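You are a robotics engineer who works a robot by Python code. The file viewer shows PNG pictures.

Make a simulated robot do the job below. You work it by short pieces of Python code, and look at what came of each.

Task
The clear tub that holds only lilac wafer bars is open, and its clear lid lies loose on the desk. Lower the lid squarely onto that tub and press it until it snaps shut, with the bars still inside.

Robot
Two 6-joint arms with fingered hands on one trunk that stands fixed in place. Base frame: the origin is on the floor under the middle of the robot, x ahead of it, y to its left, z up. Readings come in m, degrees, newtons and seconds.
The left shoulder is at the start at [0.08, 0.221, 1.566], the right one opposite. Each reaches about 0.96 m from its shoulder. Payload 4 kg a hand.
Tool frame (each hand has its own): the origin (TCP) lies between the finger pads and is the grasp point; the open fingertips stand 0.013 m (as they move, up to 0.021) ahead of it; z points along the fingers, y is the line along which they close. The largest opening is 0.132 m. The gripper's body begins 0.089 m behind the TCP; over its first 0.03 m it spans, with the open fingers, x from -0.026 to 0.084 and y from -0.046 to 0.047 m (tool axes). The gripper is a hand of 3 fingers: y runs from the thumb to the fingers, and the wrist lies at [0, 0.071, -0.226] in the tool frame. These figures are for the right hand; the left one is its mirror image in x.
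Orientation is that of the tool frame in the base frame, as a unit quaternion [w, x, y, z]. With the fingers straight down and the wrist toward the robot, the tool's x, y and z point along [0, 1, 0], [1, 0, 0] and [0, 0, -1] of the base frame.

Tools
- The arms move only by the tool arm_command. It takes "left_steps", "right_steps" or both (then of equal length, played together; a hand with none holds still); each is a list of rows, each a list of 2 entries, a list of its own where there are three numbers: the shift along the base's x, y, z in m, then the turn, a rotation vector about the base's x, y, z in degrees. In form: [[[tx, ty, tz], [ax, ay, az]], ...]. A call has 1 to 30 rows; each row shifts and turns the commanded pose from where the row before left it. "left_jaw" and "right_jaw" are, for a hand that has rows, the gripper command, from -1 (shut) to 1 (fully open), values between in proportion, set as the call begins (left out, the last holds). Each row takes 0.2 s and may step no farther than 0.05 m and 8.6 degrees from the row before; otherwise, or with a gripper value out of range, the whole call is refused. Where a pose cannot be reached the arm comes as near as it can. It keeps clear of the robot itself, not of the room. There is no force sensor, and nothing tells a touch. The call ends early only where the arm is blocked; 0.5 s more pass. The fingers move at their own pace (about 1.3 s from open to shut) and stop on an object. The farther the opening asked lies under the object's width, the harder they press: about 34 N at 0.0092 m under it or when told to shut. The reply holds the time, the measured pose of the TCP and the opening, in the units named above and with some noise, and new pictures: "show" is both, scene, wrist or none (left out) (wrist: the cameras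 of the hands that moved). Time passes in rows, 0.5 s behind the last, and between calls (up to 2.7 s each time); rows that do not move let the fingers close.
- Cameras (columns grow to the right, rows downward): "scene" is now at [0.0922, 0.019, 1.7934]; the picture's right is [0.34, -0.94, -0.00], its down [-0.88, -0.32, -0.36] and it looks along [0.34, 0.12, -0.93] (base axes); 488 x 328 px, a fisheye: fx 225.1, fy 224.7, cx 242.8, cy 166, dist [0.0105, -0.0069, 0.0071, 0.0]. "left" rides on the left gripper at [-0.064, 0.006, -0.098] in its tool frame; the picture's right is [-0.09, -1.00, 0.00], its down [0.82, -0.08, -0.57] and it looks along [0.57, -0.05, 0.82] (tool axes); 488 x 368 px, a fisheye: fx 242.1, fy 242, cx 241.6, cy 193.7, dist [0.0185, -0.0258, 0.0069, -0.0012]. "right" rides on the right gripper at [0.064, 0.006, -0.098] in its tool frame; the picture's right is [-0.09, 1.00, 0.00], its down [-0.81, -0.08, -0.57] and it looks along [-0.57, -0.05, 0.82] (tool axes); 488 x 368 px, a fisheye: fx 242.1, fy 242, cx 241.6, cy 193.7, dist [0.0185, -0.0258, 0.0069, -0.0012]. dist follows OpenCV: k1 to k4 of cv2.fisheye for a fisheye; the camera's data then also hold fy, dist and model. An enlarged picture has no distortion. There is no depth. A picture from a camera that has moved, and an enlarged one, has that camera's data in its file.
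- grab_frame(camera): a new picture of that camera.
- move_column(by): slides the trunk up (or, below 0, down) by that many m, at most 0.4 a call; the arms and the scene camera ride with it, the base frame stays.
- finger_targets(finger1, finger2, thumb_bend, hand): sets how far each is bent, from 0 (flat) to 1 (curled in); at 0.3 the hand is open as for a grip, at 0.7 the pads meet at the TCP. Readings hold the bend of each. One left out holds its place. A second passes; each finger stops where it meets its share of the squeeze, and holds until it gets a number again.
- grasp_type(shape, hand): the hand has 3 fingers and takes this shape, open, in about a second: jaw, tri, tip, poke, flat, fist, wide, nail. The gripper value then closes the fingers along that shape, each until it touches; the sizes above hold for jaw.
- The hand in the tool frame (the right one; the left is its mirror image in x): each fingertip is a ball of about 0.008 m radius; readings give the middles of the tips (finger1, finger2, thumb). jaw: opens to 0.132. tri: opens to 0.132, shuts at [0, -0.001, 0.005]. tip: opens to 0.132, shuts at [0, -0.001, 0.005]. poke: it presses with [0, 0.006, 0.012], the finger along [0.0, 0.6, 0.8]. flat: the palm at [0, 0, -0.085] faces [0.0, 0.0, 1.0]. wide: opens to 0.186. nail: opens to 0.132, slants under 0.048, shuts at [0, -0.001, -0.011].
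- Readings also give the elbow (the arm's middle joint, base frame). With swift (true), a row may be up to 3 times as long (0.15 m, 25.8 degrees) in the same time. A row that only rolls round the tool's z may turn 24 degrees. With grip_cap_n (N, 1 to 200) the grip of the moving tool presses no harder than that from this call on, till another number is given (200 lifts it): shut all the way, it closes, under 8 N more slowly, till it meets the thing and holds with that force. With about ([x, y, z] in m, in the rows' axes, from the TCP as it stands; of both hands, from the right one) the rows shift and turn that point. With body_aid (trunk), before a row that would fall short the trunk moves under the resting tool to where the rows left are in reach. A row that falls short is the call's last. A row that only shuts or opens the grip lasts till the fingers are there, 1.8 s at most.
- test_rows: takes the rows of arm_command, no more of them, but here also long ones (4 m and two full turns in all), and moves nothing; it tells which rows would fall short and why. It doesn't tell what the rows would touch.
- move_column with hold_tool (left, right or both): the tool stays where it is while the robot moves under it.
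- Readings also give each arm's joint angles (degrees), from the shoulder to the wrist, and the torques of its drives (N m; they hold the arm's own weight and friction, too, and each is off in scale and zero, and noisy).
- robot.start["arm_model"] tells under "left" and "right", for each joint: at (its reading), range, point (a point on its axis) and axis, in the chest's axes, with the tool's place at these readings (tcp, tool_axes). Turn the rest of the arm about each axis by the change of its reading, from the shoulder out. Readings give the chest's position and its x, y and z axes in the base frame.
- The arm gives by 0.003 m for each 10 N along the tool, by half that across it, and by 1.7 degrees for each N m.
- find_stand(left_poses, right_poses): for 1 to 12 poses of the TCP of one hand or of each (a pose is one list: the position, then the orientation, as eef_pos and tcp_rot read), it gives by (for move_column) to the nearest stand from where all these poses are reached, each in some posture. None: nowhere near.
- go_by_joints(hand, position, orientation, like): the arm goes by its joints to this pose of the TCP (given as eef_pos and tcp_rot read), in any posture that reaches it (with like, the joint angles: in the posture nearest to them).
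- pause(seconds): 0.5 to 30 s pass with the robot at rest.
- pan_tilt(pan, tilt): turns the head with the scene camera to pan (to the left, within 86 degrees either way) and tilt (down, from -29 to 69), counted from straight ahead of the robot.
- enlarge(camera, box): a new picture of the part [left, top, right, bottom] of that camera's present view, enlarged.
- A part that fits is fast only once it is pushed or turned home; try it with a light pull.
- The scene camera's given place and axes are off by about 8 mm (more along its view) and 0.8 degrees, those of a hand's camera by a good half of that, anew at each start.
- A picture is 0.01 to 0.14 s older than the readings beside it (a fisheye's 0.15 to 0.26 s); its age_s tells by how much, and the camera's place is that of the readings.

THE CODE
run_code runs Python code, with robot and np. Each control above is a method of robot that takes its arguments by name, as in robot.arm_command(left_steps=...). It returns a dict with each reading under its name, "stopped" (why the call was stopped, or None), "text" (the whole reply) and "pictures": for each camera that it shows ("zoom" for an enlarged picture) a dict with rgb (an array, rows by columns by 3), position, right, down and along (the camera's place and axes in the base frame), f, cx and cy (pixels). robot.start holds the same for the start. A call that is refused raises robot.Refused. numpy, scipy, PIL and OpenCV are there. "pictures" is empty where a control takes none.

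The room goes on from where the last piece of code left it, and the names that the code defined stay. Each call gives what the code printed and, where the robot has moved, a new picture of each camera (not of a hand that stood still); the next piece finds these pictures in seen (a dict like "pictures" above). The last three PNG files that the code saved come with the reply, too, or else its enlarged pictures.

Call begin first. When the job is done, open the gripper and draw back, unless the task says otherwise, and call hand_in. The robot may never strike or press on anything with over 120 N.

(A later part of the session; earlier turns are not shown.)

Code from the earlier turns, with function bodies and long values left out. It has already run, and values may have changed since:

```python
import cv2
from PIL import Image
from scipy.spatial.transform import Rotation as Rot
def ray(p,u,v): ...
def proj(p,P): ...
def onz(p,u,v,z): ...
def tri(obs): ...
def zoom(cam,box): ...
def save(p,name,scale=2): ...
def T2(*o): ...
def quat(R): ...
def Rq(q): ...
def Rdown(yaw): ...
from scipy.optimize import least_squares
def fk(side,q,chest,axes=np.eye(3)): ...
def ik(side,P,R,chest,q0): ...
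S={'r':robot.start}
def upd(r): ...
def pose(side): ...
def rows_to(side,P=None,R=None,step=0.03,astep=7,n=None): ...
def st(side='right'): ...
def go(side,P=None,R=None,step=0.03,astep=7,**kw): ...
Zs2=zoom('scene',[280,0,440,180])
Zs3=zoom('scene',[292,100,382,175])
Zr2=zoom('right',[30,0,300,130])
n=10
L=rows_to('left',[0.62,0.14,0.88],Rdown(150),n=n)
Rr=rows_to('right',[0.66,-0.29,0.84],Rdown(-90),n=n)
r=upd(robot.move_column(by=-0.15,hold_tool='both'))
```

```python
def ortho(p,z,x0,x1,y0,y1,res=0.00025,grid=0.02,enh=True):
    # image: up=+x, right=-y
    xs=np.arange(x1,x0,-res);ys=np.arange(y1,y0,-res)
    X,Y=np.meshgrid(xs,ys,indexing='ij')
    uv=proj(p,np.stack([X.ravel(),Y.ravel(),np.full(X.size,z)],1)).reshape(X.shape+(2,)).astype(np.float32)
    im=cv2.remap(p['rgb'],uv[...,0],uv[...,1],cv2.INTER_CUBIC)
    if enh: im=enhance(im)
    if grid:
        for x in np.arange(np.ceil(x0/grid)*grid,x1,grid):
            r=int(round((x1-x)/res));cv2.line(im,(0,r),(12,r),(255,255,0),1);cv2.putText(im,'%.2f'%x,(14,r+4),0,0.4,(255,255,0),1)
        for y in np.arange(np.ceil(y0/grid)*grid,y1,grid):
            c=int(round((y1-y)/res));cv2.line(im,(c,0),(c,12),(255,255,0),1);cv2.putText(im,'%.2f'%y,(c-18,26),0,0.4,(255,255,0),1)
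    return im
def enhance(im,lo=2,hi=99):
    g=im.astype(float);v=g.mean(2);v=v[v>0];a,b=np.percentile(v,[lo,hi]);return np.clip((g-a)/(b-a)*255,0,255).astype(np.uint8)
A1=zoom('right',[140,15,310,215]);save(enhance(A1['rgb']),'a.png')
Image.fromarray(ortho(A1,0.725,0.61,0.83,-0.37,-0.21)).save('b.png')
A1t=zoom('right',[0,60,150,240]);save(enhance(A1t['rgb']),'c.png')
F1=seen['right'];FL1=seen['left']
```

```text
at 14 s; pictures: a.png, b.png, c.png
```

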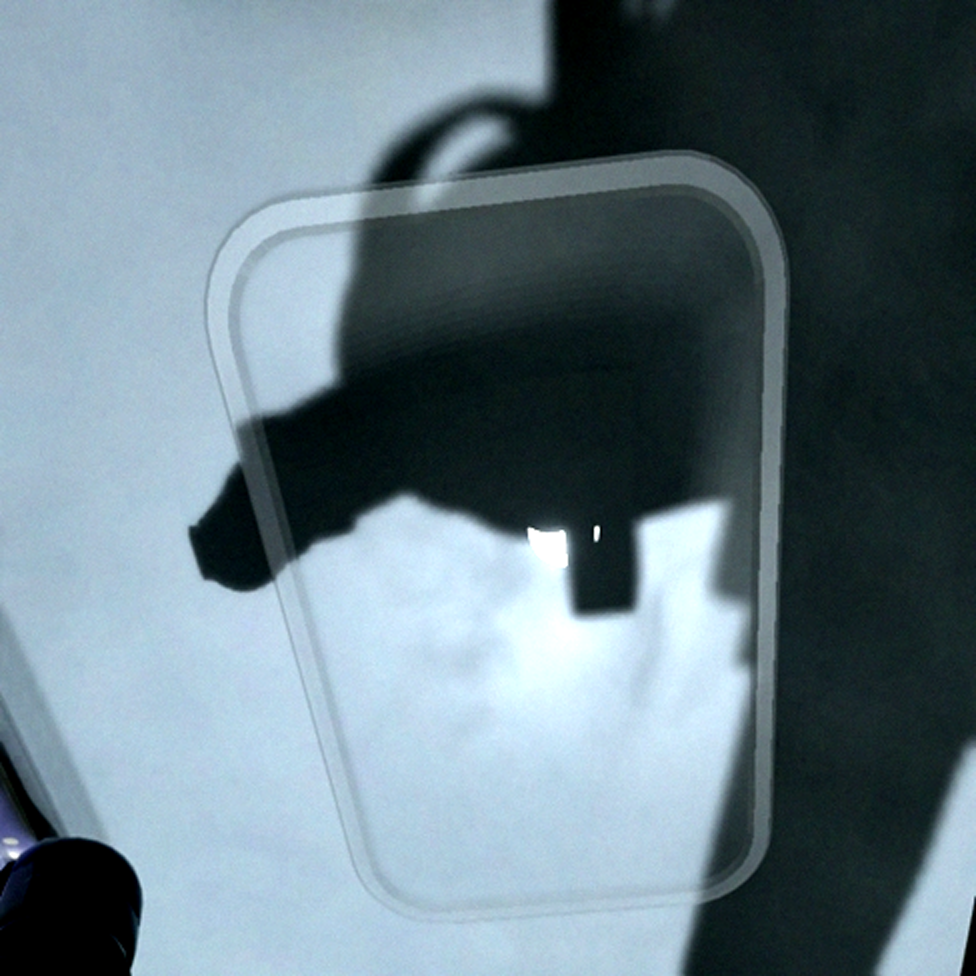

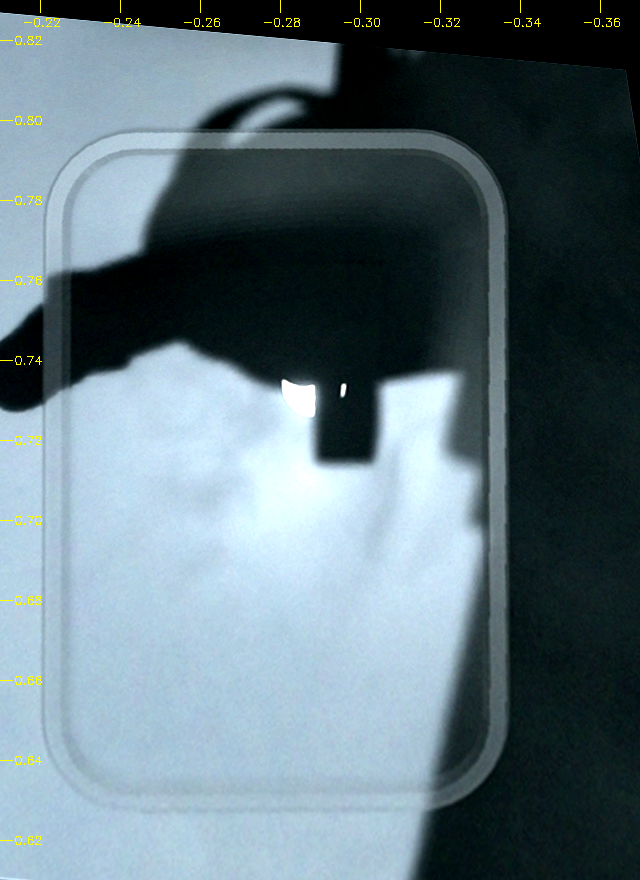

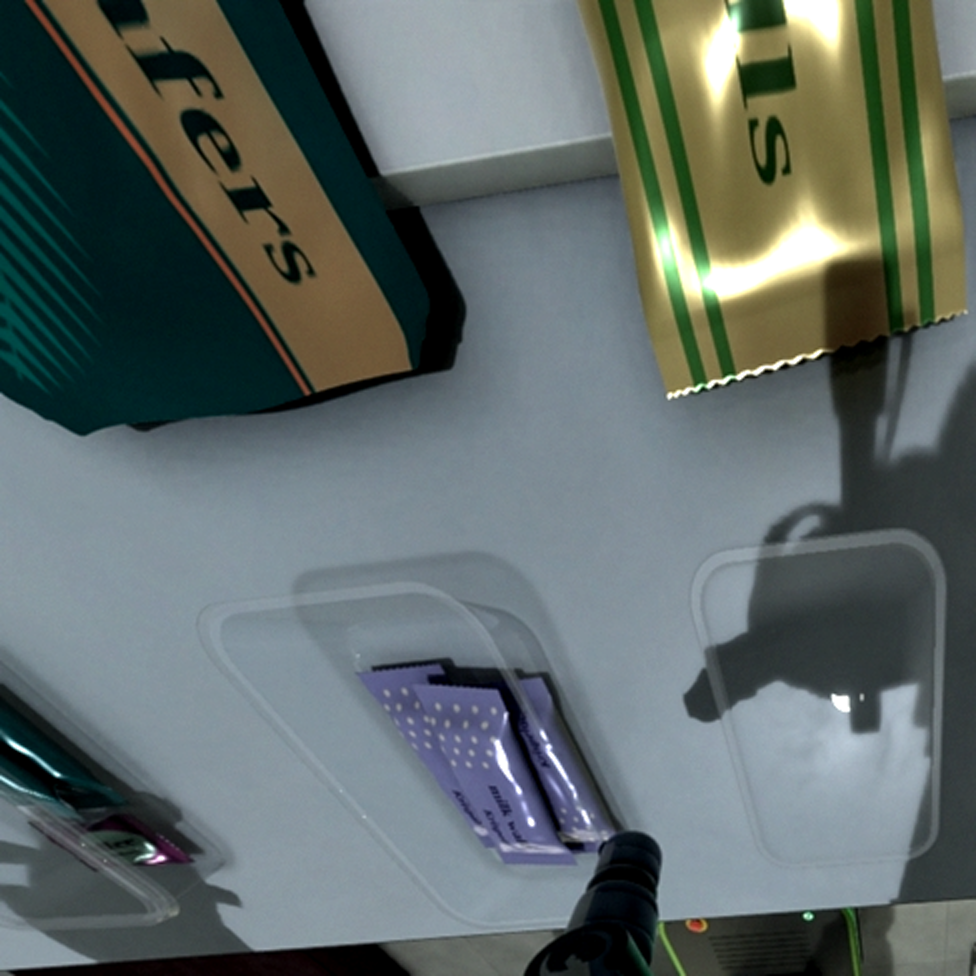

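```python
VR=[]
def snap(cam,boxes):
    f=robot.grab_frame(camera=cam)['pictures'][cam]
    return {'full':f,'z':[zoom(cam,b) for b in boxes],'pose':pose(cam) if cam!='scene' else None}
def box_for(cam,pts,pad=8):
    f=robot.grab_frame(camera=cam)['pictures'][cam]
    uv=proj(f,np.array(pts));h,w=f['rgb'].shape[:2]
    return [int(max(0,uv[:,0].min()-pad)),int(max(0,uv[:,1].min()-pad)),int(min(w,uv[:,0].max()+pad)),int(min(h,uv[:,1].max()+pad))]
def rect(cx,cy,z,a=0.085,b=0.058): return [[cx+i*a,cy+j*b,z] for i in (-1,0,1) for j in (-1,0,1)]
VR.append({'full':F1,'z':[A1,A1t],'pose':pose('right')})
go('right',[0.72,-0.20,0.85],Rdown(-90)); robot.pause(seconds=0.5)
VR.append(snap('right',[box_for('right',rect(.713,-.279,.725)),box_for('right',rect(.72,-.10,.77)+rect(.72,-.10,.72))]))
go('right',[0.72,-0.10,0.87],Rdown(-90)); robot.pause(seconds=0.5)
VR.append(snap('right',[box_for('right',rect(.713,-.279,.725)),box_for('right',rect(.72,-.10,.77)+rect(.72,-.10,.72))]))
save(enhance(VR[1]['z'][1]['rgb']),'a.png');save(enhance(VR[2]['z'][1]['rgb']),'b.png');save(enhance(VR[2]['z'][0]['rgb']),'c.png')
```

```text
right t 15.3 pos [ 0.7189 -0.1983  0.8488] yaw -90.11 z [-0.004 -0.002 -1.   ] w 0.1322 q [4.3, 46.7, 0.0, 59.5, 41.4, -105.1, 97.3] tau [-1.96, 24.08, -0.21, 5.63, 0.51, 0.17, 0.08] chest [0.0049, 0.0002, 1.2476]
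right t 17.1 pos [ 0.722  -0.1006  0.8701] yaw -89.43 z [ 0.004 -0.002 -1.   ] w 0.1322 q [-4.4, 48.0, 0.0, 60.7, 40.7, -101.5, 104.8] tau [-1.62, 25.07, -0.26, 5.15, 0.51, 0.29, -0.01] chest [0.0048, 0.0004, 1.2476]
at 18 s; pictures: scene, right, a.png, b.png, c.png
```

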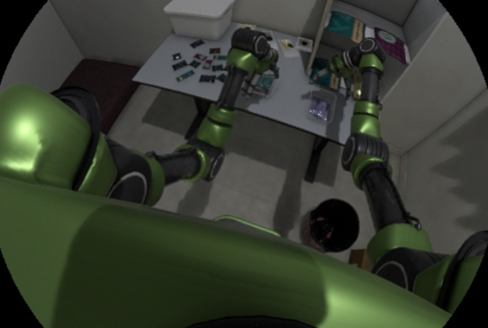

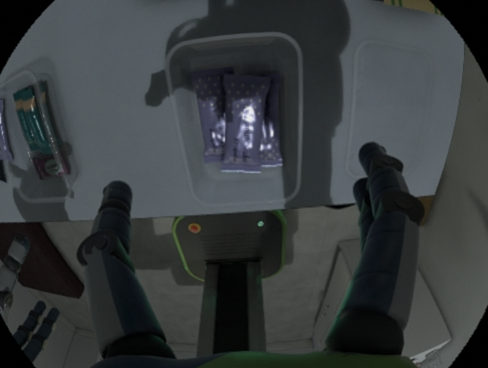

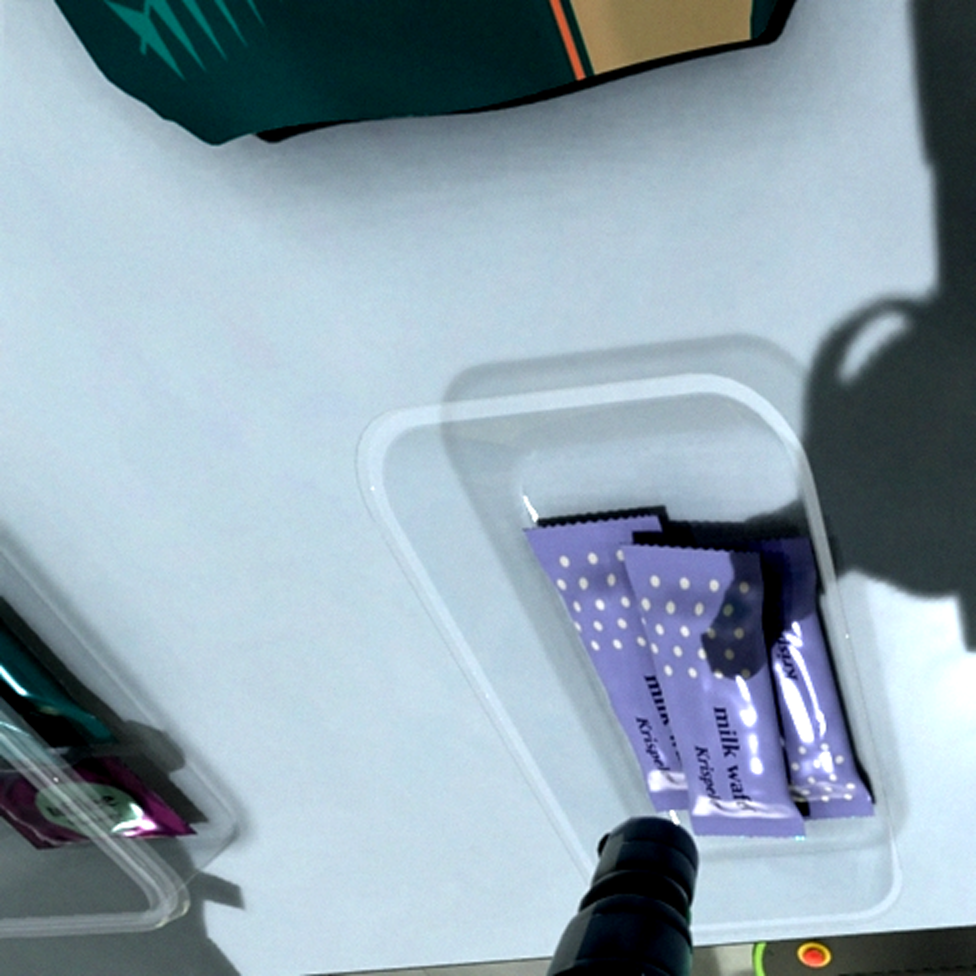

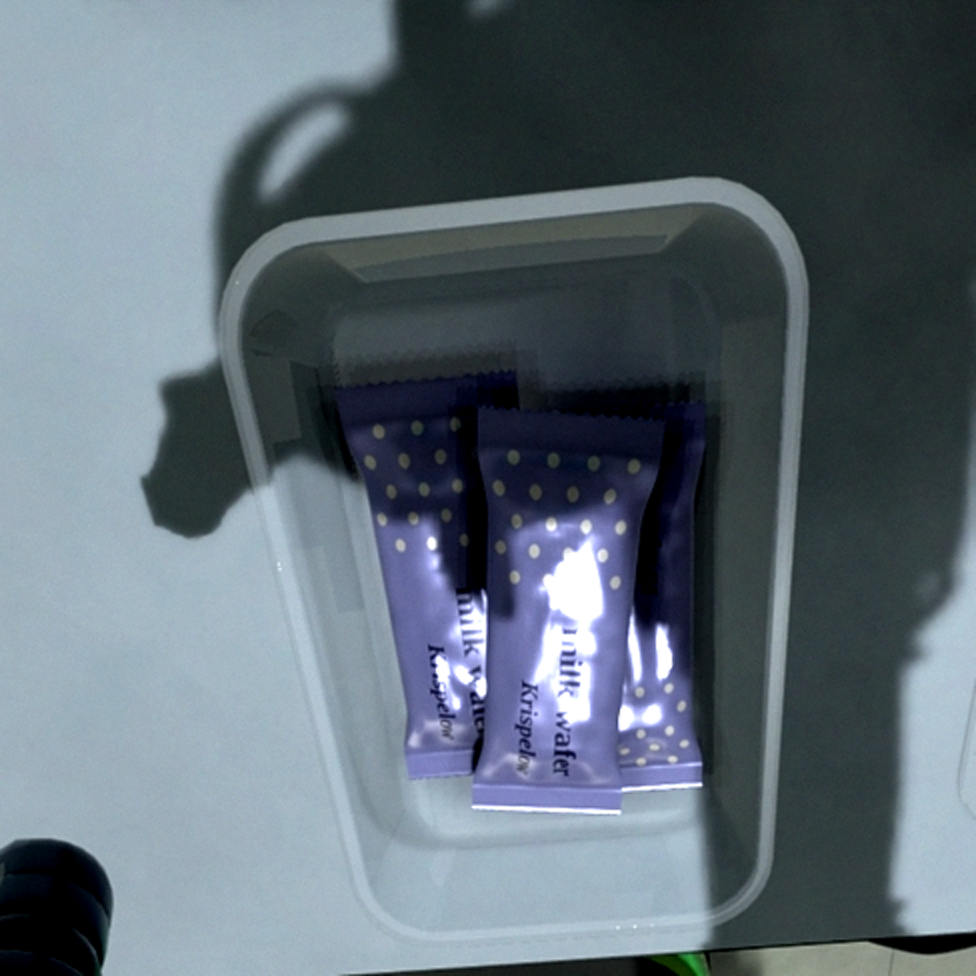

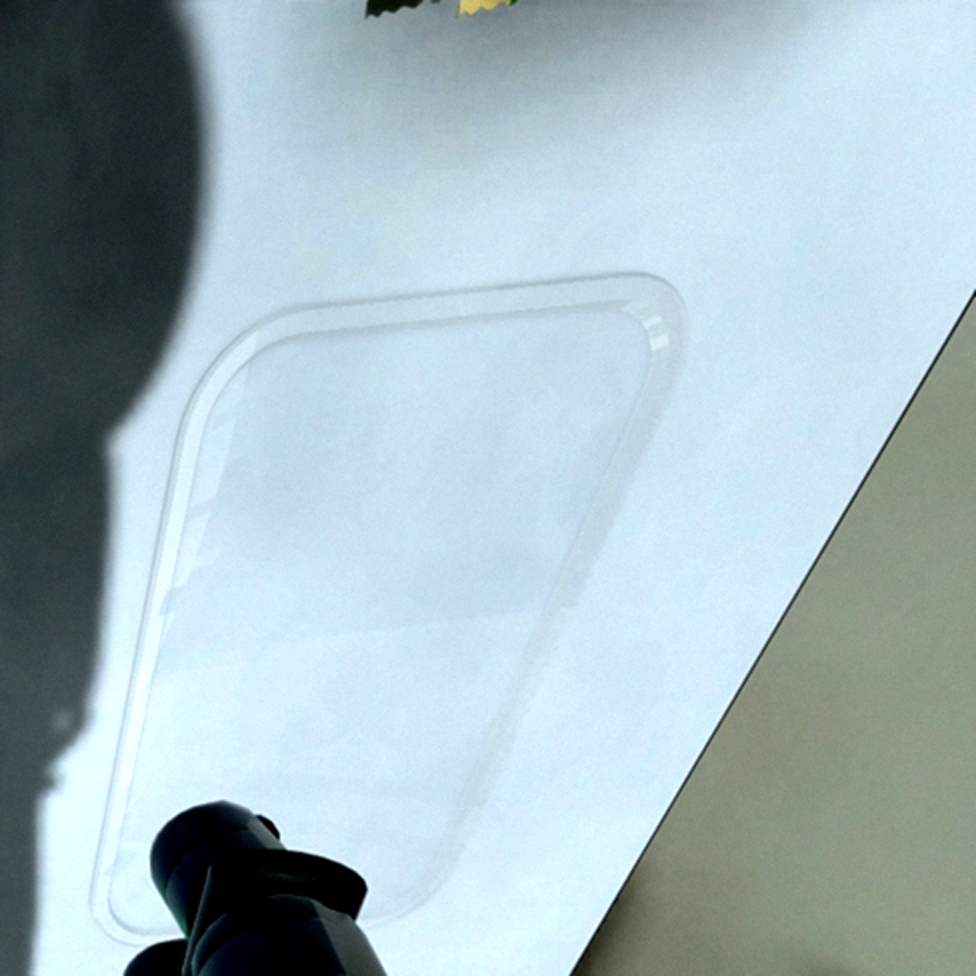

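```python
def Rtilt(yaw,rx=0,ry=0): return Rot.from_rotvec(np.radians([rx,ry,0])).as_matrix()@Rdown(yaw)
tubbox=rect(.715,-.095,.77)+rect(.715,-.095,.72)
plan=[([0.72,-0.12,0.84],Rtilt(-130)),([0.71,-0.14,0.83],Rtilt(-155)),([0.71,-0.12,0.84],Rtilt(-110,25,0)),([0.73,-0.10,0.84],Rtilt(-90,0,-25)),([0.69,-0.11,0.84],Rtilt(-55,0,-10)),([0.70,-0.10,0.82],Rtilt(-90))]
for P,R in plan:
    t=robot.test_rows(right_steps=rows_to('right',P,R))['text']
    if not t.startswith('every'): print('skip',P,t);continue
    go('right',P,R); upd(robot.pause(seconds=0.6))
    VR.append(snap('right',[box_for('right',rect(.713,-.279,.725)),box_for('right',tubbox)]))
ims=[enhance(v['z'][1]['rgb']) for v in VR[3:]]
while len(ims)<6: ims.append(ims[0]*0)
Image.fromarray(np.vstack([np.hstack(ims[:3]),np.hstack(ims[3:6])])).save('a.png')
```

```text
right t 19.3 pos [ 0.7208 -0.1203  0.8389] yaw -130.24 z [ 0.001  0.004 -1.   ] w 0.1322 q [-4.4, 37.9, 0.0, 74.0, 27.6, -82.0, 138.3] tau [-2.21, 22.4, -0.24, 5.91, 0.18, 0.55, 0.08] chest [0.0046, 0.0002, 1.2476]
right t 21.1 pos [ 0.7085 -0.1396  0.8305] yaw -154.93 z [ 0. -0. -1.] w 0.1322 q [-5.2, 32.9, 0.0, 81.1, 13.1, -76.0, 161.4] tau [-1.59, 21.21, -0.22, 5.53, 0.01, 0.63, 0.07] chest [0.0045, 0.0002, 1.2476]
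right t 23.8 pos [ 0.7094 -0.1215  0.842 ] yaw -112.21 z [-0.004  0.42  -0.908] w 0.1322 q [5.2, 38.5, 0.0, 64.9, 62.5, -87.8, 115.3] tau [-1.5, 22.98, -0.34, 5.35, 0.82, 0.18, 0.02] chest [0.0048, -0.0001, 1.2476]
right t 26.4 pos [ 0.7299 -0.0986  0.8399] yaw -89.97 z [ 0.427  0.002 -0.904] w 0.1322 q [-5.3, 30.6, 0.0, 82.7, 37.8, -85.2, 92.4] tau [-2.02, 20.28, -0.17, 5.94, 0.3, 0.6, -0.07] chest [0.0038, 0.0001, 1.2473]
right t 28.6 pos [ 0.6938 -0.1091  0.8381] yaw -56.79 z [ 0.18   0.004 -0.984] w 0.1322 q [-4.9, 40.9, 0.0, 68.8, 37.9, -115.4, 73.1] tau [-2.17, 23.32, -0.16, 5.07, 0.37, 0.04, -0.02] chest [0.0042, 0.0001, 1.2473]
right t 30.8 pos [ 0.6985 -0.0991  0.8192] yaw -89.54 z [ 0.004 -0.002 -1.   ] w 0.1322 q [-4.7, 41.6, 0.0, 64.0, 40.5, -98.9, 103.1] tau [-1.36, 22.92, -0.23, 5.73, 0.35, 0.25, 0.06] chest [0.0041, 0.0, 1.2473]
at 31 s; pictures: scene, right, a.png
```

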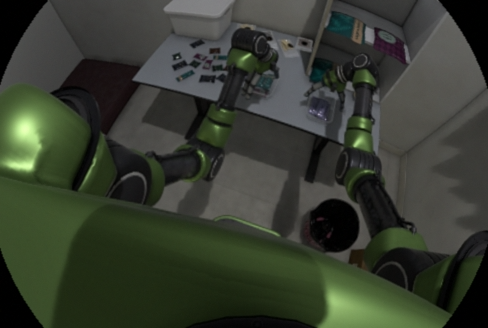

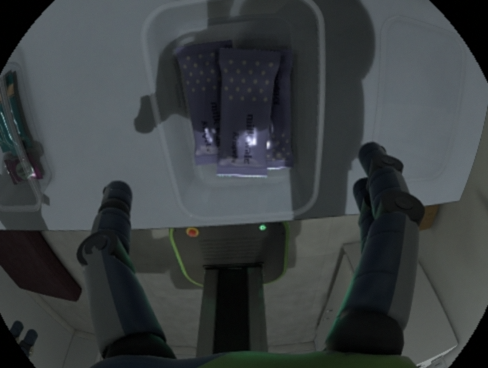

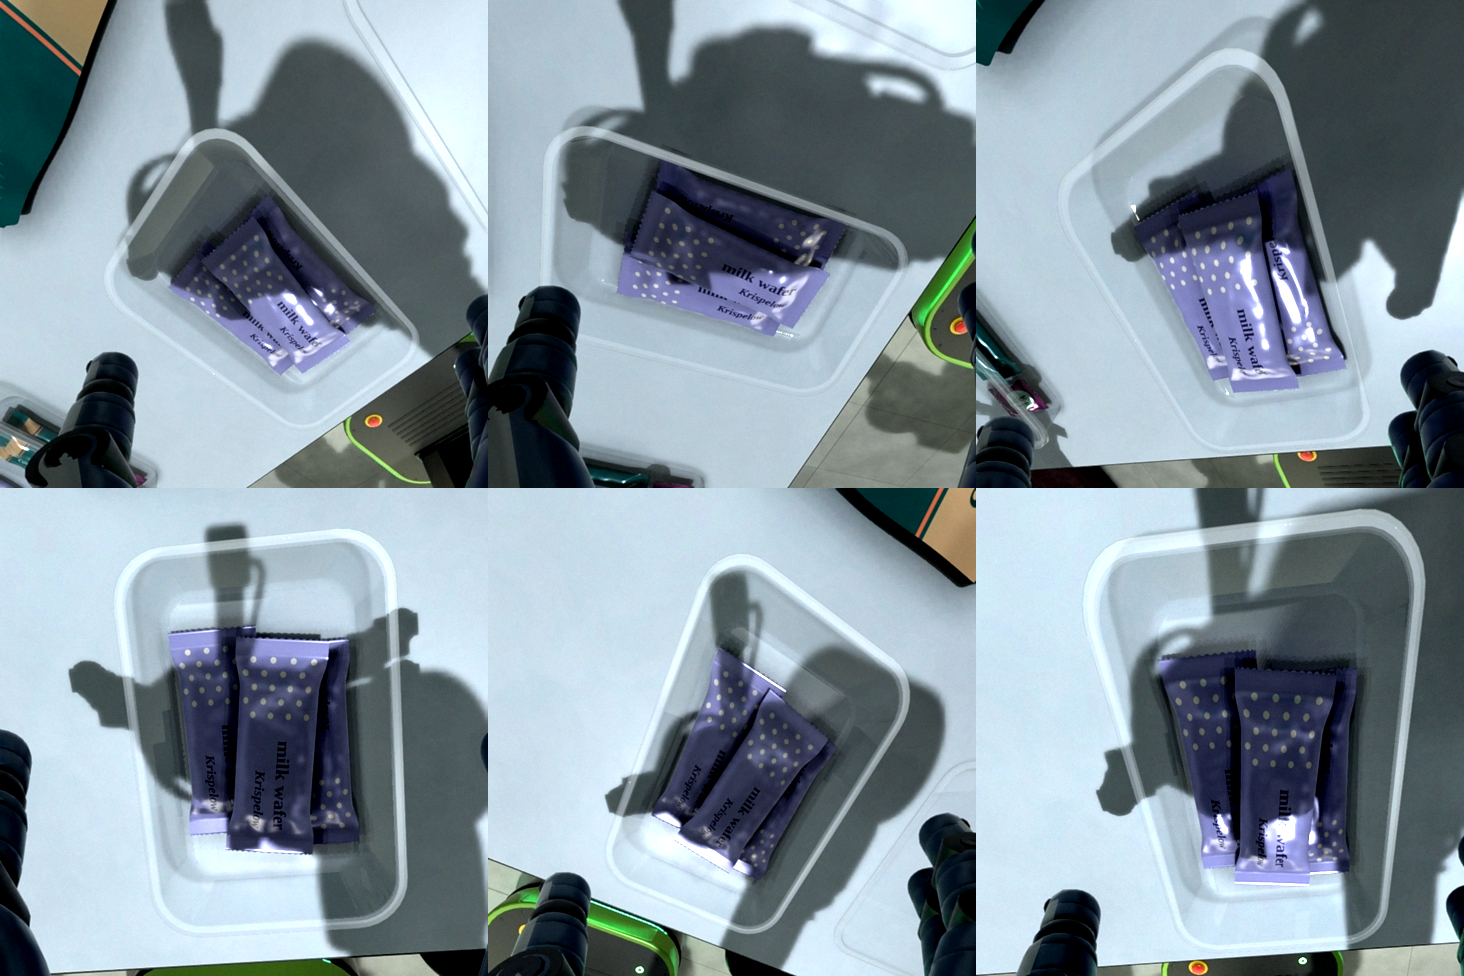

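```python
ims=[ortho(v['z'][1],0.74,0.64,0.78,-0.15,-0.04,res=0.0003,grid=0.02) for v in VR[1:]]
Image.fromarray(np.vstack([np.hstack(ims[:4]),np.hstack(ims[4:8])])).save('a.png')
```

```text
at 31 s; pictures: a.png
```

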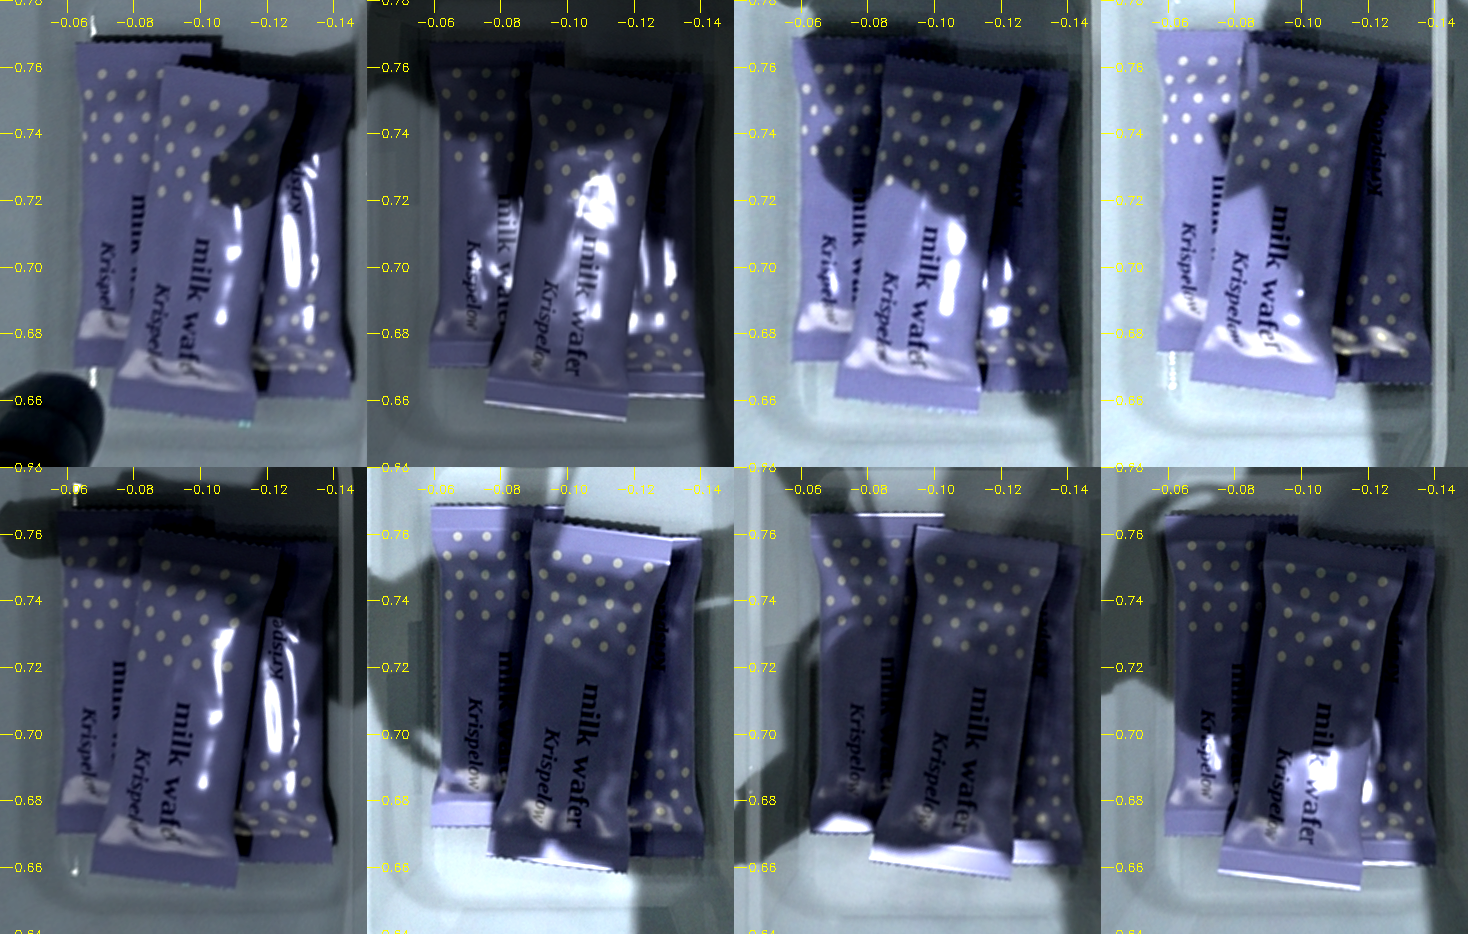

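```python
tiles=[[(185,100),(110,407),(255,421),(102,74),(74,366),(352,74),(349,398),(299,83)],
[(558,93),(484,405),(627,421),(457,73),(430,367),(702,79),(704,398),(674,79)],
[(908,91),(835,397),(979,412),(820,68),(792,361),(1067,72),(1074,390),(1026,73)],
[(1266,77),(1191,381),(1334,397),(1183,61),(1156,352),(1430,66),(1432,385),(1378,59)],
[(166,566),(91,873),(237,888),(85,540),(57,833),(332,545),(333,864),(280,547)],
[(550,551),(488,857),(627,872),(458,536),(431,825),(700,538),(704,858),(672,538)],
[(942,560),(869,860),(1011,878),(837,543),(811,834),(1080,546),(1084,865),(1058,544)],
[(1292,567),(1218,873),(1360,890),(1192,545),(1164,836),(1434,547),(1436,866),(1404,553)]]
H,W=ims[0].shape[:2];print(H,W)
obs=[]
for i,t in enumerate(tiles):
    p=VR[i+1]['z'][1]
    for j,(u,v) in enumerate(t):
        u-=W*(i%4);v-=H*(i//4)
        P=[0.78-v*0.0003,-0.04-u*0.0003,0.74]
        obs.append((i+1,j,p,proj(p,P)[0]))
def corr(p,c):
    # c: dt(3, camera axes), dr(3, camera axes)
    M=np.stack([p['right'],p['down'],p['along']],1);U,_,Vt=np.linalg.svd(M);M=U@Vt
    M2=M@Rot.from_rotvec(c[3:6]).as_matrix();q=dict(p);q['position']=p['position']+M@c[:3]
    q['right'],q['down'],q['along']=M2[:,0],M2[:,1],M2[:,2];return q
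def BA(obs,nv,X0,sp=0.0004,sr=0.0015):
    npt=len(X0)
    def f(x):
        c=x[:6];X=x[6:6+3*npt].reshape(-1,3);e=x[6+3*npt:].reshape(-1,6);res=[]
        cache={}
        for i,j,p,uv in obs:
            k=(i,id(p))
            if k not in cache: cache[k]=corr(p,c+e[i])
            res+=list((proj(cache[k],X[j])[0]-uv)/0.6)
        return np.r_[res,c[:3]/0.004,c[3:]/0.007,(e[:,:3]/sp).ravel(),(e[:,3:]/sr).ravel()]
    s=least_squares(f,np.r_[np.zeros(6),np.ravel(X0),np.zeros(6*nv)],loss='soft_l1',x_scale=0.001)
    cov=np.linalg.inv(s.jac.T@s.jac)
    return s.x[:6],s.x[6:6+3*npt].reshape(-1,3),s.x[6+3*npt:].reshape(-1,6),np.sqrt(np.diag(cov))[:9],s.fun[:2*len(obs)]*0.6
X0=[tri([(p,*uv) for i,j,p,uv in obs if j==k])[0] for k in range(8)]
c,X,e,sd,res=BA(obs,len(VR),X0)
print('c mm',np.round(c[:3]*1000,2),'deg',np.round(np.degrees(c[3:]),3),'sd',np.round(sd*1000,2),'rms',res.std())
print(np.round(X,4));print(np.round(e*1000,2))
```

```text
467 367
c mm [-0.4  -1.87 -9.4 ] deg [0.267 0.259 0.086] sd [0.95 1.24 1.17 4.66 3.98 4.02 0.72 0.59 1.42] rms 0.878304833090388
[[ 0.7582 -0.0986  0.7486]
 [ 0.6682 -0.0773  0.7495]
 [ 0.6632 -0.1193  0.7489]
 [ 0.7646 -0.0669  0.7376]
 [ 0.6735 -0.0586  0.738 ]
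 [ 0.7636 -0.1435  0.7363]
 [ 0.6629 -0.1443  0.7367]
 [ 0.7632 -0.1327  0.7501]]
[[-0.    0.    0.    0.    0.   -0.  ]
 [ 0.08  0.04  0.06 -0.21  0.23  0.2 ]
 [-0.01  0.15  0.24 -0.34  0.25 -0.18]
 [-0.62  0.2   0.43 -0.63 -1.21  0.03]
 [ 0.36 -0.11 -0.2   0.35  0.96 -0.04]
 [-0.1   0.15 -0.63 -0.5  -0.17 -0.21]
 [ 0.08 -0.05  0.34  0.27  0.06  0.38]
 [-0.22 -0.15 -0.11  0.42 -0.76 -0.24]
 [ 0.25 -0.26 -0.29  0.87  0.7   0.13]]
at 31 s; pictures: none, as the robot has not moved
```

```python
def tips(side):
    p,R=pose(side);return p+np.array(S['r'][side+'_fingertips'])@R.T
def draw_tips(p,c,side='right',sc=2):
    im=cv2.resize(enhance(p['rgb'],0.5,80),None,fx=sc,fy=sc,interpolation=cv2.INTER_CUBIC)
    for q,col in ((p,(255,0,0)),(corr(p,c),(0,255,0))):
        for T in tips(side):
            d=T-q['position'];d/=np.linalg.norm(d);a=np.cross(d,[0.3,0.5,1]);a/=np.linalg.norm(a);b=np.cross(d,a)
            pts=[T+0.008*(np.cos(t)*a+np.sin(t)*b) for t in np.linspace(0,2*np.pi,40)]
            cv2.polylines(im,[np.int32(((proj(q,pts)+.5)*sc-.5)*16)],True,col,1,cv2.LINE_AA,4)
    return im
t1=zoom('right',[85,160,150,240]);t2=zoom('right',[335,130,415,230])
Image.fromarray(np.hstack([draw_tips(t1,c,sc=1),draw_tips(t2,c,sc=1)])).save('a.png')
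# dots
def dots(p):
    g=p['rgb'].astype(np.float32)+4; y=np.log((g[...,0]+g[...,1])/2/g[...,2])
    d=cv2.GaussianBlur(y,(0,0),1.5)-cv2.GaussianBlur(y,(0,0),5)
    mx=(d==cv2.dilate(d,np.ones((7,7))))&(d>0.035)&(cv2.GaussianBlur(y,(0,0),8)<-0.15)
    out=[]
    for v,u in zip(*np.nonzero(mx)):
        if 3<u<484 and 3<v<484:
            w=np.clip(d[v-3:v+4,u-3:u+4]-0.4*d[v,u],0,None);yy,xx=np.mgrid[-3:4,-3:4]
            out.append((u+(w*xx).sum()/w.sum(),v+(w*yy).sum()/w.sum()))
    return np.array(out)
D=[dots(v['z'][1]) for v in VR];print([len(d) for d in D])
ims2=[]
for v,d in zip(VR[1:],D[1:]):
    im=enhance(v['z'][1]['rgb']).copy()
    for u,w in d: cv2.circle(im,(int(round(u)),int(round(w))),4,(255,0,0),1)
    ims2.append(im)
Image.fromarray(np.vstack([np.hstack(ims2[:4]),np.hstack(ims2[4:8])])).save('b.png')
```

```text
[106, 134, 112, 130, 112, 153, 117, 101, 114]
at 31 s; pictures: a.png, b.png
```

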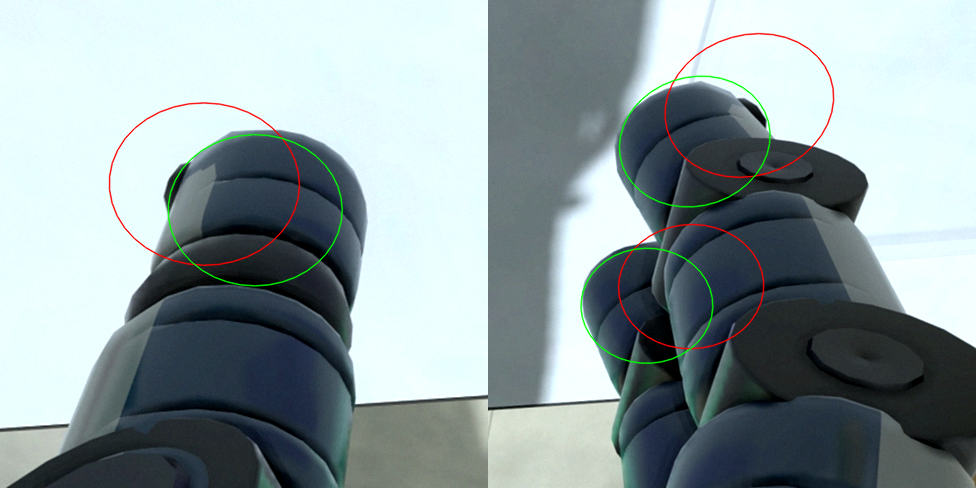

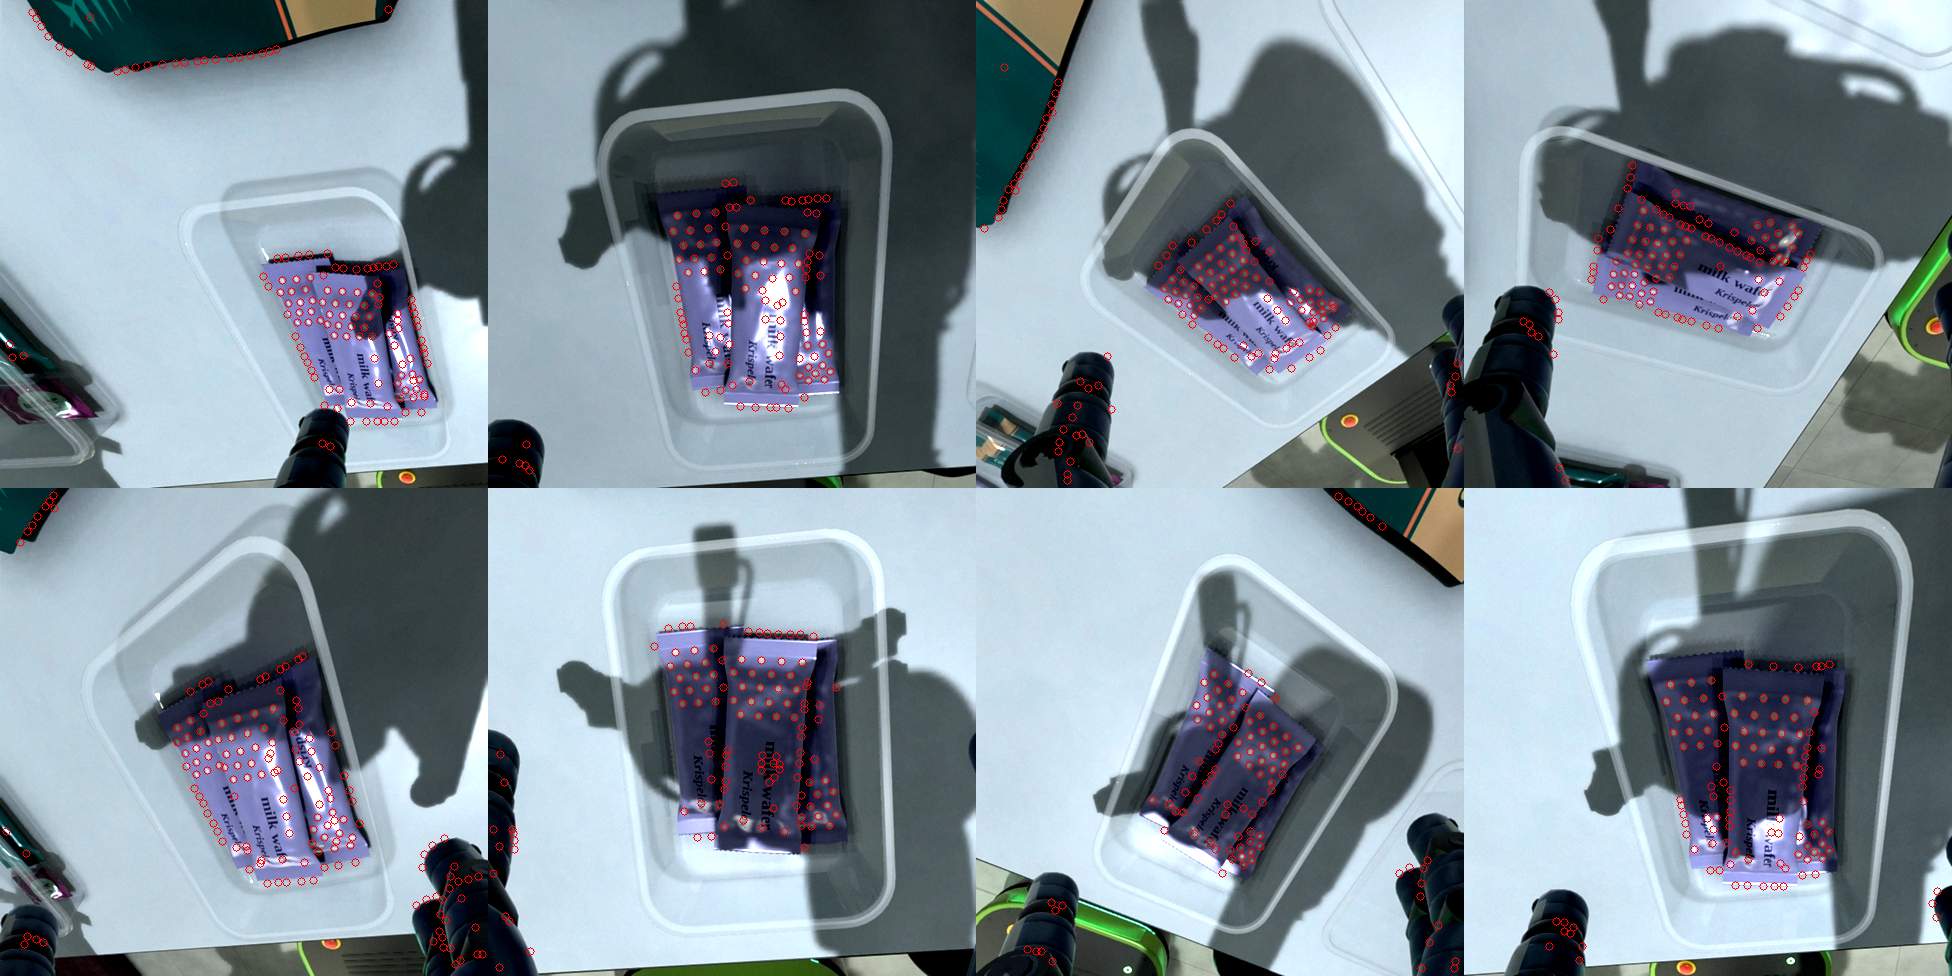

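```python
cams=[corr(v['z'][1],c+e[i]) for i,v in enumerate(VR)]
obs2=[];X2=[]
for u,v in D[8]:
    best=None
    for z in np.arange(0.734,0.762,0.0005):
        P=onz(cams[8],u,v,z);ds=[];ms=[]
        for i in range(0,8):
            uv=proj(cams[i],P)[0];dd=np.linalg.norm(D[i]-uv,axis=1);k=dd.argmin();ds.append(dd[k]);ms.append(k)
        sc=np.minimum(ds,3).sum()
        if best is None or sc<best[0]: best=(sc,P,ds,ms)
    sc,P,ds,ms=best
    good=[i for i in range(8) if ds[i]<2.0]
    if len(good)>=6:
        j=len(X2);X2.append(P);obs2.append((8,j,VR[8]['z'][1],np.array([u,v])))
        for i in good: obs2.append((i,j,VR[i]['z'][1],D[i][ms[i]]))
print(len(X2),len(obs2))
# far feature: red button on the base
def redbtn(p,P):
    uv=proj(corr(p,c),P)[0];u,v=int(uv[0]),int(uv[1])
    if not(10<u<478 and 10<v<358): return None
    g=p['rgb'][v-9:v+10,u-9:u+10].astype(float);w=np.clip(g[...,0]-g[...,2]-40,0,None)
    if (w>0).sum()<25: return None
    yy,xx=np.mgrid[-9:10,-9:10];w=(w>0)*1.
    return np.array([u+(w*xx).sum()/w.sum(),v+(w*yy).sum()/w.sum()])
B,_=tri([(corr(VR[0]['full'],c),151,234),(corr(VR[2]['full'],c),194,228),(corr(VR[8]['full'],c),192,232)]);print(B,_)
j=len(X2);X2.append(B)
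for i,v in enumerate(VR):
    uv=redbtn(v['full'],B)
    if uv is not None and i>0: obs2.append((i,j,v['full'],uv));print(i,uv,proj(corr(v['full'],c),B))
c,X,e,sd,res=BA(obs2,len(VR),np.array(X2))
print('c mm',np.round(c[:3]*1000,2),'deg',np.round(np.degrees(c[3:]),3),'sd',np.round(sd*1000,2),'rms',res.std())
print(np.round(e*1000,2)); print(X[:,2].round(4))
```

```text
47 395
[0.13995048 0.13932459 0.25193611] [array([-0. , -0.2]), array([0.1, 0.1]), array([-0.1,  0.1])]
1 [171.40322581 230.51612903] [[171.51002246 231.26140749]]
2 [194.15942029 227.4057971 ] [[194.08925462 228.11714642]]
3 [298.13235294 229.20588235] [[298.52399867 229.94298599]]
4 [352.   203.52] [[355.40909322 203.91266435]]
5 [305.51282051 205.48717949] [[305.06462848 204.9070836 ]]
6 [198.18292683 325.09756098] [[197.34236074 325.73261158]]
8 [191.94666667 231.4       ] [[191.92664794 232.06423028]]
c mm [-0.93 -0.35 -8.92] deg [0.674 0.41  0.057] sd [0.58 0.82 0.91 3.02 2.4  2.47 0.6  0.52 1.23] rms 0.2682422830469528
[[ 0.11  0.06 -0.   -0.03  0.31 -0.22]
 [-0.1  -0.13  0.03 -0.4  -0.19  0.34]
 [-0.    0.38  0.41 -0.64  0.5  -0.51]
 [-0.52  0.09  0.61 -0.31 -1.63  0.32]
 [ 0.26 -0.02 -0.33 -0.05  1.3   0.11]
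 [-0.04  0.22 -0.39  0.14 -0.15 -0.23]
 [ 0.06 -0.05  0.27  0.3  -0.37  0.39]
 [-0.23 -0.18 -0.04  0.54 -0.35 -0.67]
 [ 0.32 -0.34 -0.6   0.79  0.67  0.48]]
[0.7386 0.7379 0.7379 0.749  0.7412 0.75   0.7509 0.742  0.7514 0.74
 0.7446 0.7517 0.7451 0.7544 0.7545 0.7442 0.7542 0.745  0.745  0.7562
 0.7452 0.7572 0.7576 0.7564 0.7445 0.7451 0.7556 0.744  0.7572 0.7586
 0.7575 0.7574 0.7584 0.7584 0.7575 0.7437 0.7454 0.7425 0.7446 0.7446
 0.7443 0.745  0.7404 0.7376 0.7371 0.7473 0.7532 0.266 ]
at 31 s; pictures: none, as the robot has not moved
```

```python
CT=[corr(v['z'][1],c+e[i]) for i,v in enumerate(VR)]
CL=[corr(v['z'][0],c+e[i]) for i,v in enumerate(VR)]
ims=[ortho(p,0.785,0.615,0.815,-0.17,-0.03,res=0.0004,grid=0.02) for p in CT[1:]]
Image.fromarray(np.vstack([np.hstack(ims[:4]),np.hstack(ims[4:8])])).save('a.png')
ims=[ortho(p,0.735,0.615,0.815,-0.35,-0.21,res=0.0004,grid=0.02) for p in CL[:8]]
Image.fromarray(np.vstack([np.hstack(ims[:4]),np.hstack(ims[4:8])])).save('b.png')
```

```text
at 31 s; pictures: a.png, b.png
```

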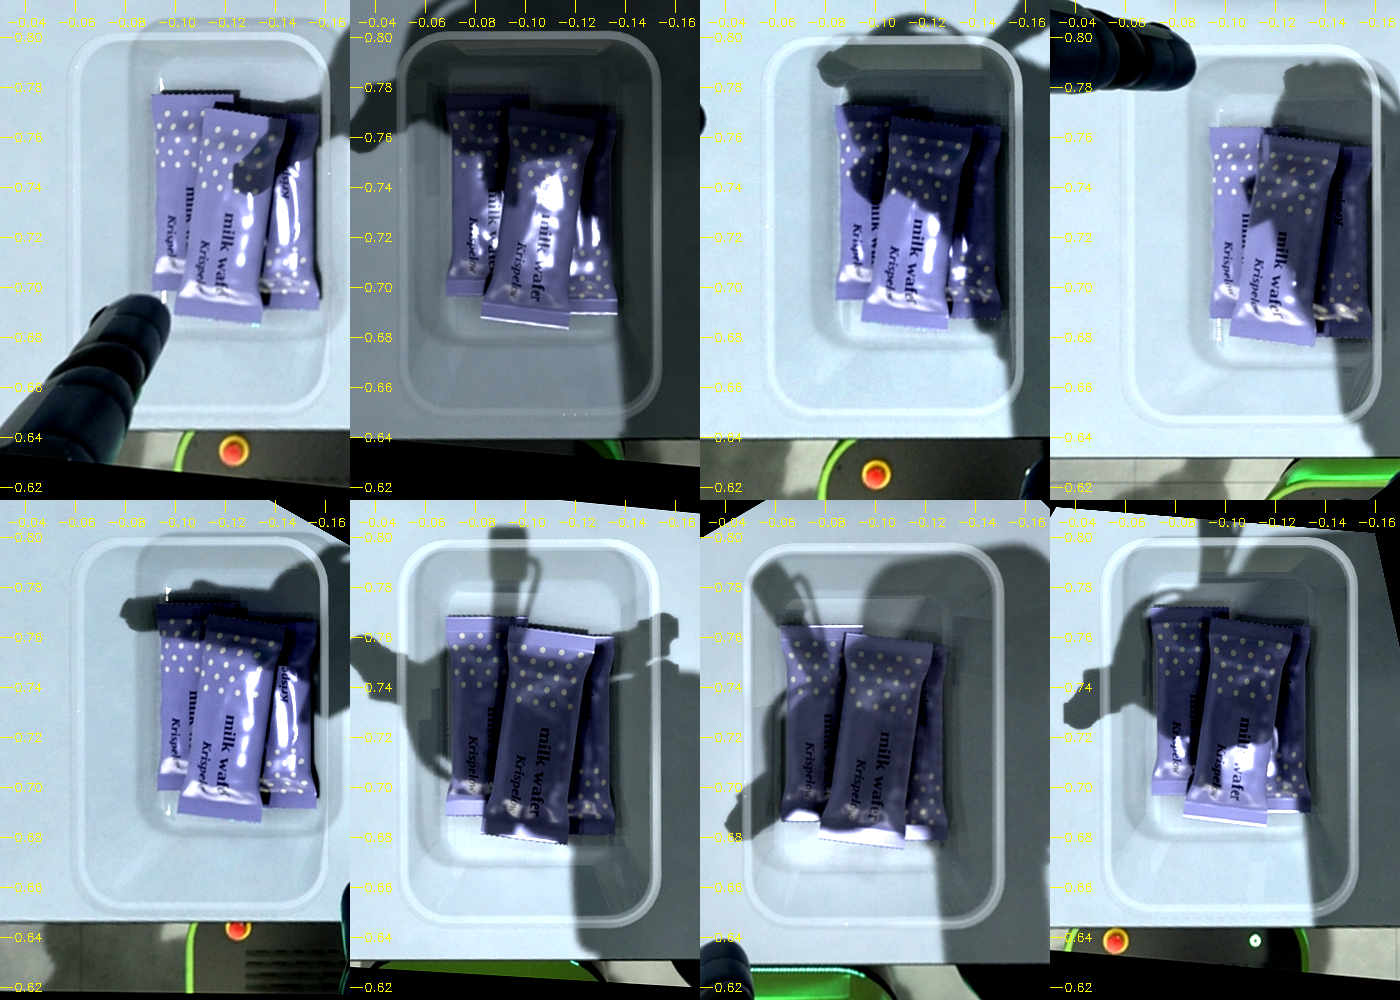

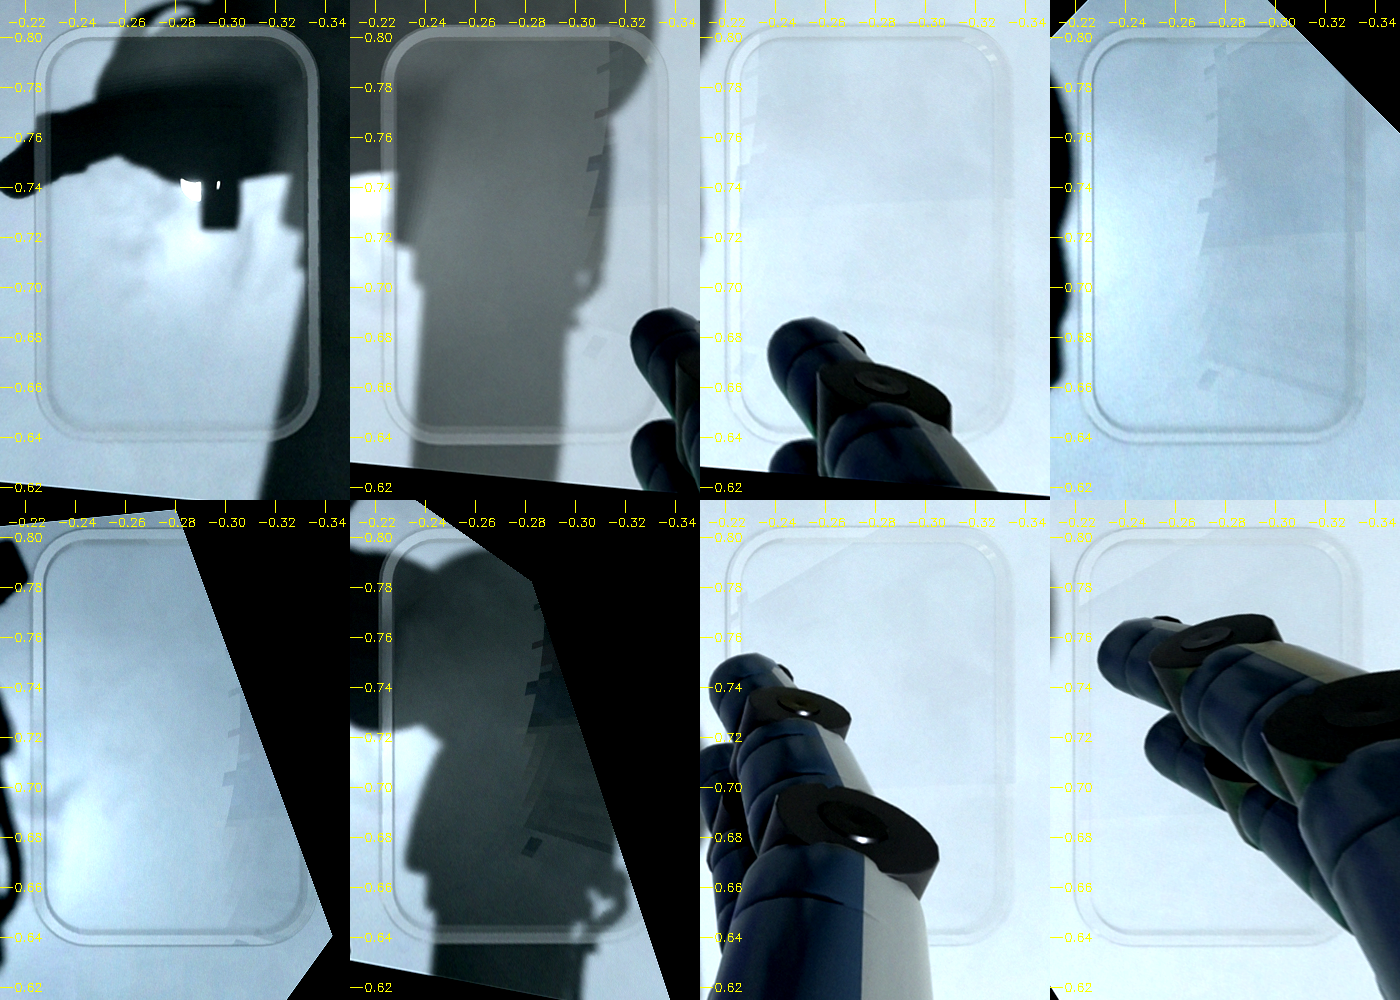

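```python
def sample(p,P):
    uv=proj(p,P.reshape(-1,3)).astype(np.float32).reshape(P.shape[:-1]+(2,))
    g=np.log(p['rgb'].astype(np.float32).mean(2)+5)
    sh=uv.shape[:-1];uv=uv.reshape(-1,uv.shape[-2],2)
    o=cv2.remap(g,uv[...,0],uv[...,1],cv2.INTER_LINEAR,borderMode=cv2.BORDER_CONSTANT,borderValue=np.nan)
    return o.reshape(sh)
def section(cams,axis,c0,along,z0,z1,w=0.012,res=0.0001):
    ts=np.arange(c0-w,c0+w,res);zs=np.arange(z1,z0,-res*2);al=np.linspace(along[0],along[1],40)
    Z,T,A=np.meshgrid(zs,ts,al,indexing='ij')
    P=np.stack([T,A,Z],-1) if axis=='x' else np.stack([A,T,Z],-1)
    acc=[]
    for p in cams:
        o=sample(p,P);g=np.gradient(o,axis=1);g=np.abs(np.nanmedian(g,axis=2));g=np.nan_to_num(g)
        acc.append(np.sqrt(g/(g.max()+1e-9)))
    im=np.mean(acc,0);im=np.uint8(255*(im/im.max())**2);im=cv2.resize(im,None,fx=1.5,fy=3);im=cv2.applyColorMap(im,cv2.COLORMAP_INFERNO)[...,::-1].copy()
    for t in np.arange(np.ceil(ts[0]/.005)*.005,ts[-1],.005):
        u=int((t-ts[0])/res*1.5);cv2.line(im,(u,0),(u,8),(0,255,0),1);cv2.putText(im,'%.3f'%t,(u-22,20),0,0.38,(0,255,0),1)
    for z in np.arange(np.ceil(z0/.005)*.005,z1,.005):
        v=int((z1-z)/res*1.5);cv2.line(im,(0,v),(8,v),(0,255,255),1);cv2.putText(im,'%.3f'%z,(10,v+4),0,0.38,(0,255,255),1)
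    return im
import warnings;warnings.simplefilter('ignore')
a=[section(CT,'y',-0.047,(.68,.76),.76,.785),section(CT,'y',-0.155,(.68,.76),.76,.785),section(CT,'x',0.80,(-.125,-.075),.76,.785),section(CT,'x',0.639,(-.125,-.075),.76,.785)]
b=[section(CL[:8],'y',-0.225,(.68,.77),.72,.745),section(CL[:3]+CL[6:7],'y',-0.335,(.70,.77),.72,.745),section(CL[:3]+CL[6:8],'x',0.803,(-.305,-.255),.72,.745),section(CL[:2]+CL[3:6]+CL[7:8],'x',0.64,(-.305,-.255),.72,.745)]
def hs(l):
    h=min(i.shape[0] for i in l);return np.hstack([i[:h,:358] for i in l])
Image.fromarray(np.vstack([hs(a),hs(b)])).save('a.png')
```

```text
at 31 s; pictures: a.png
```

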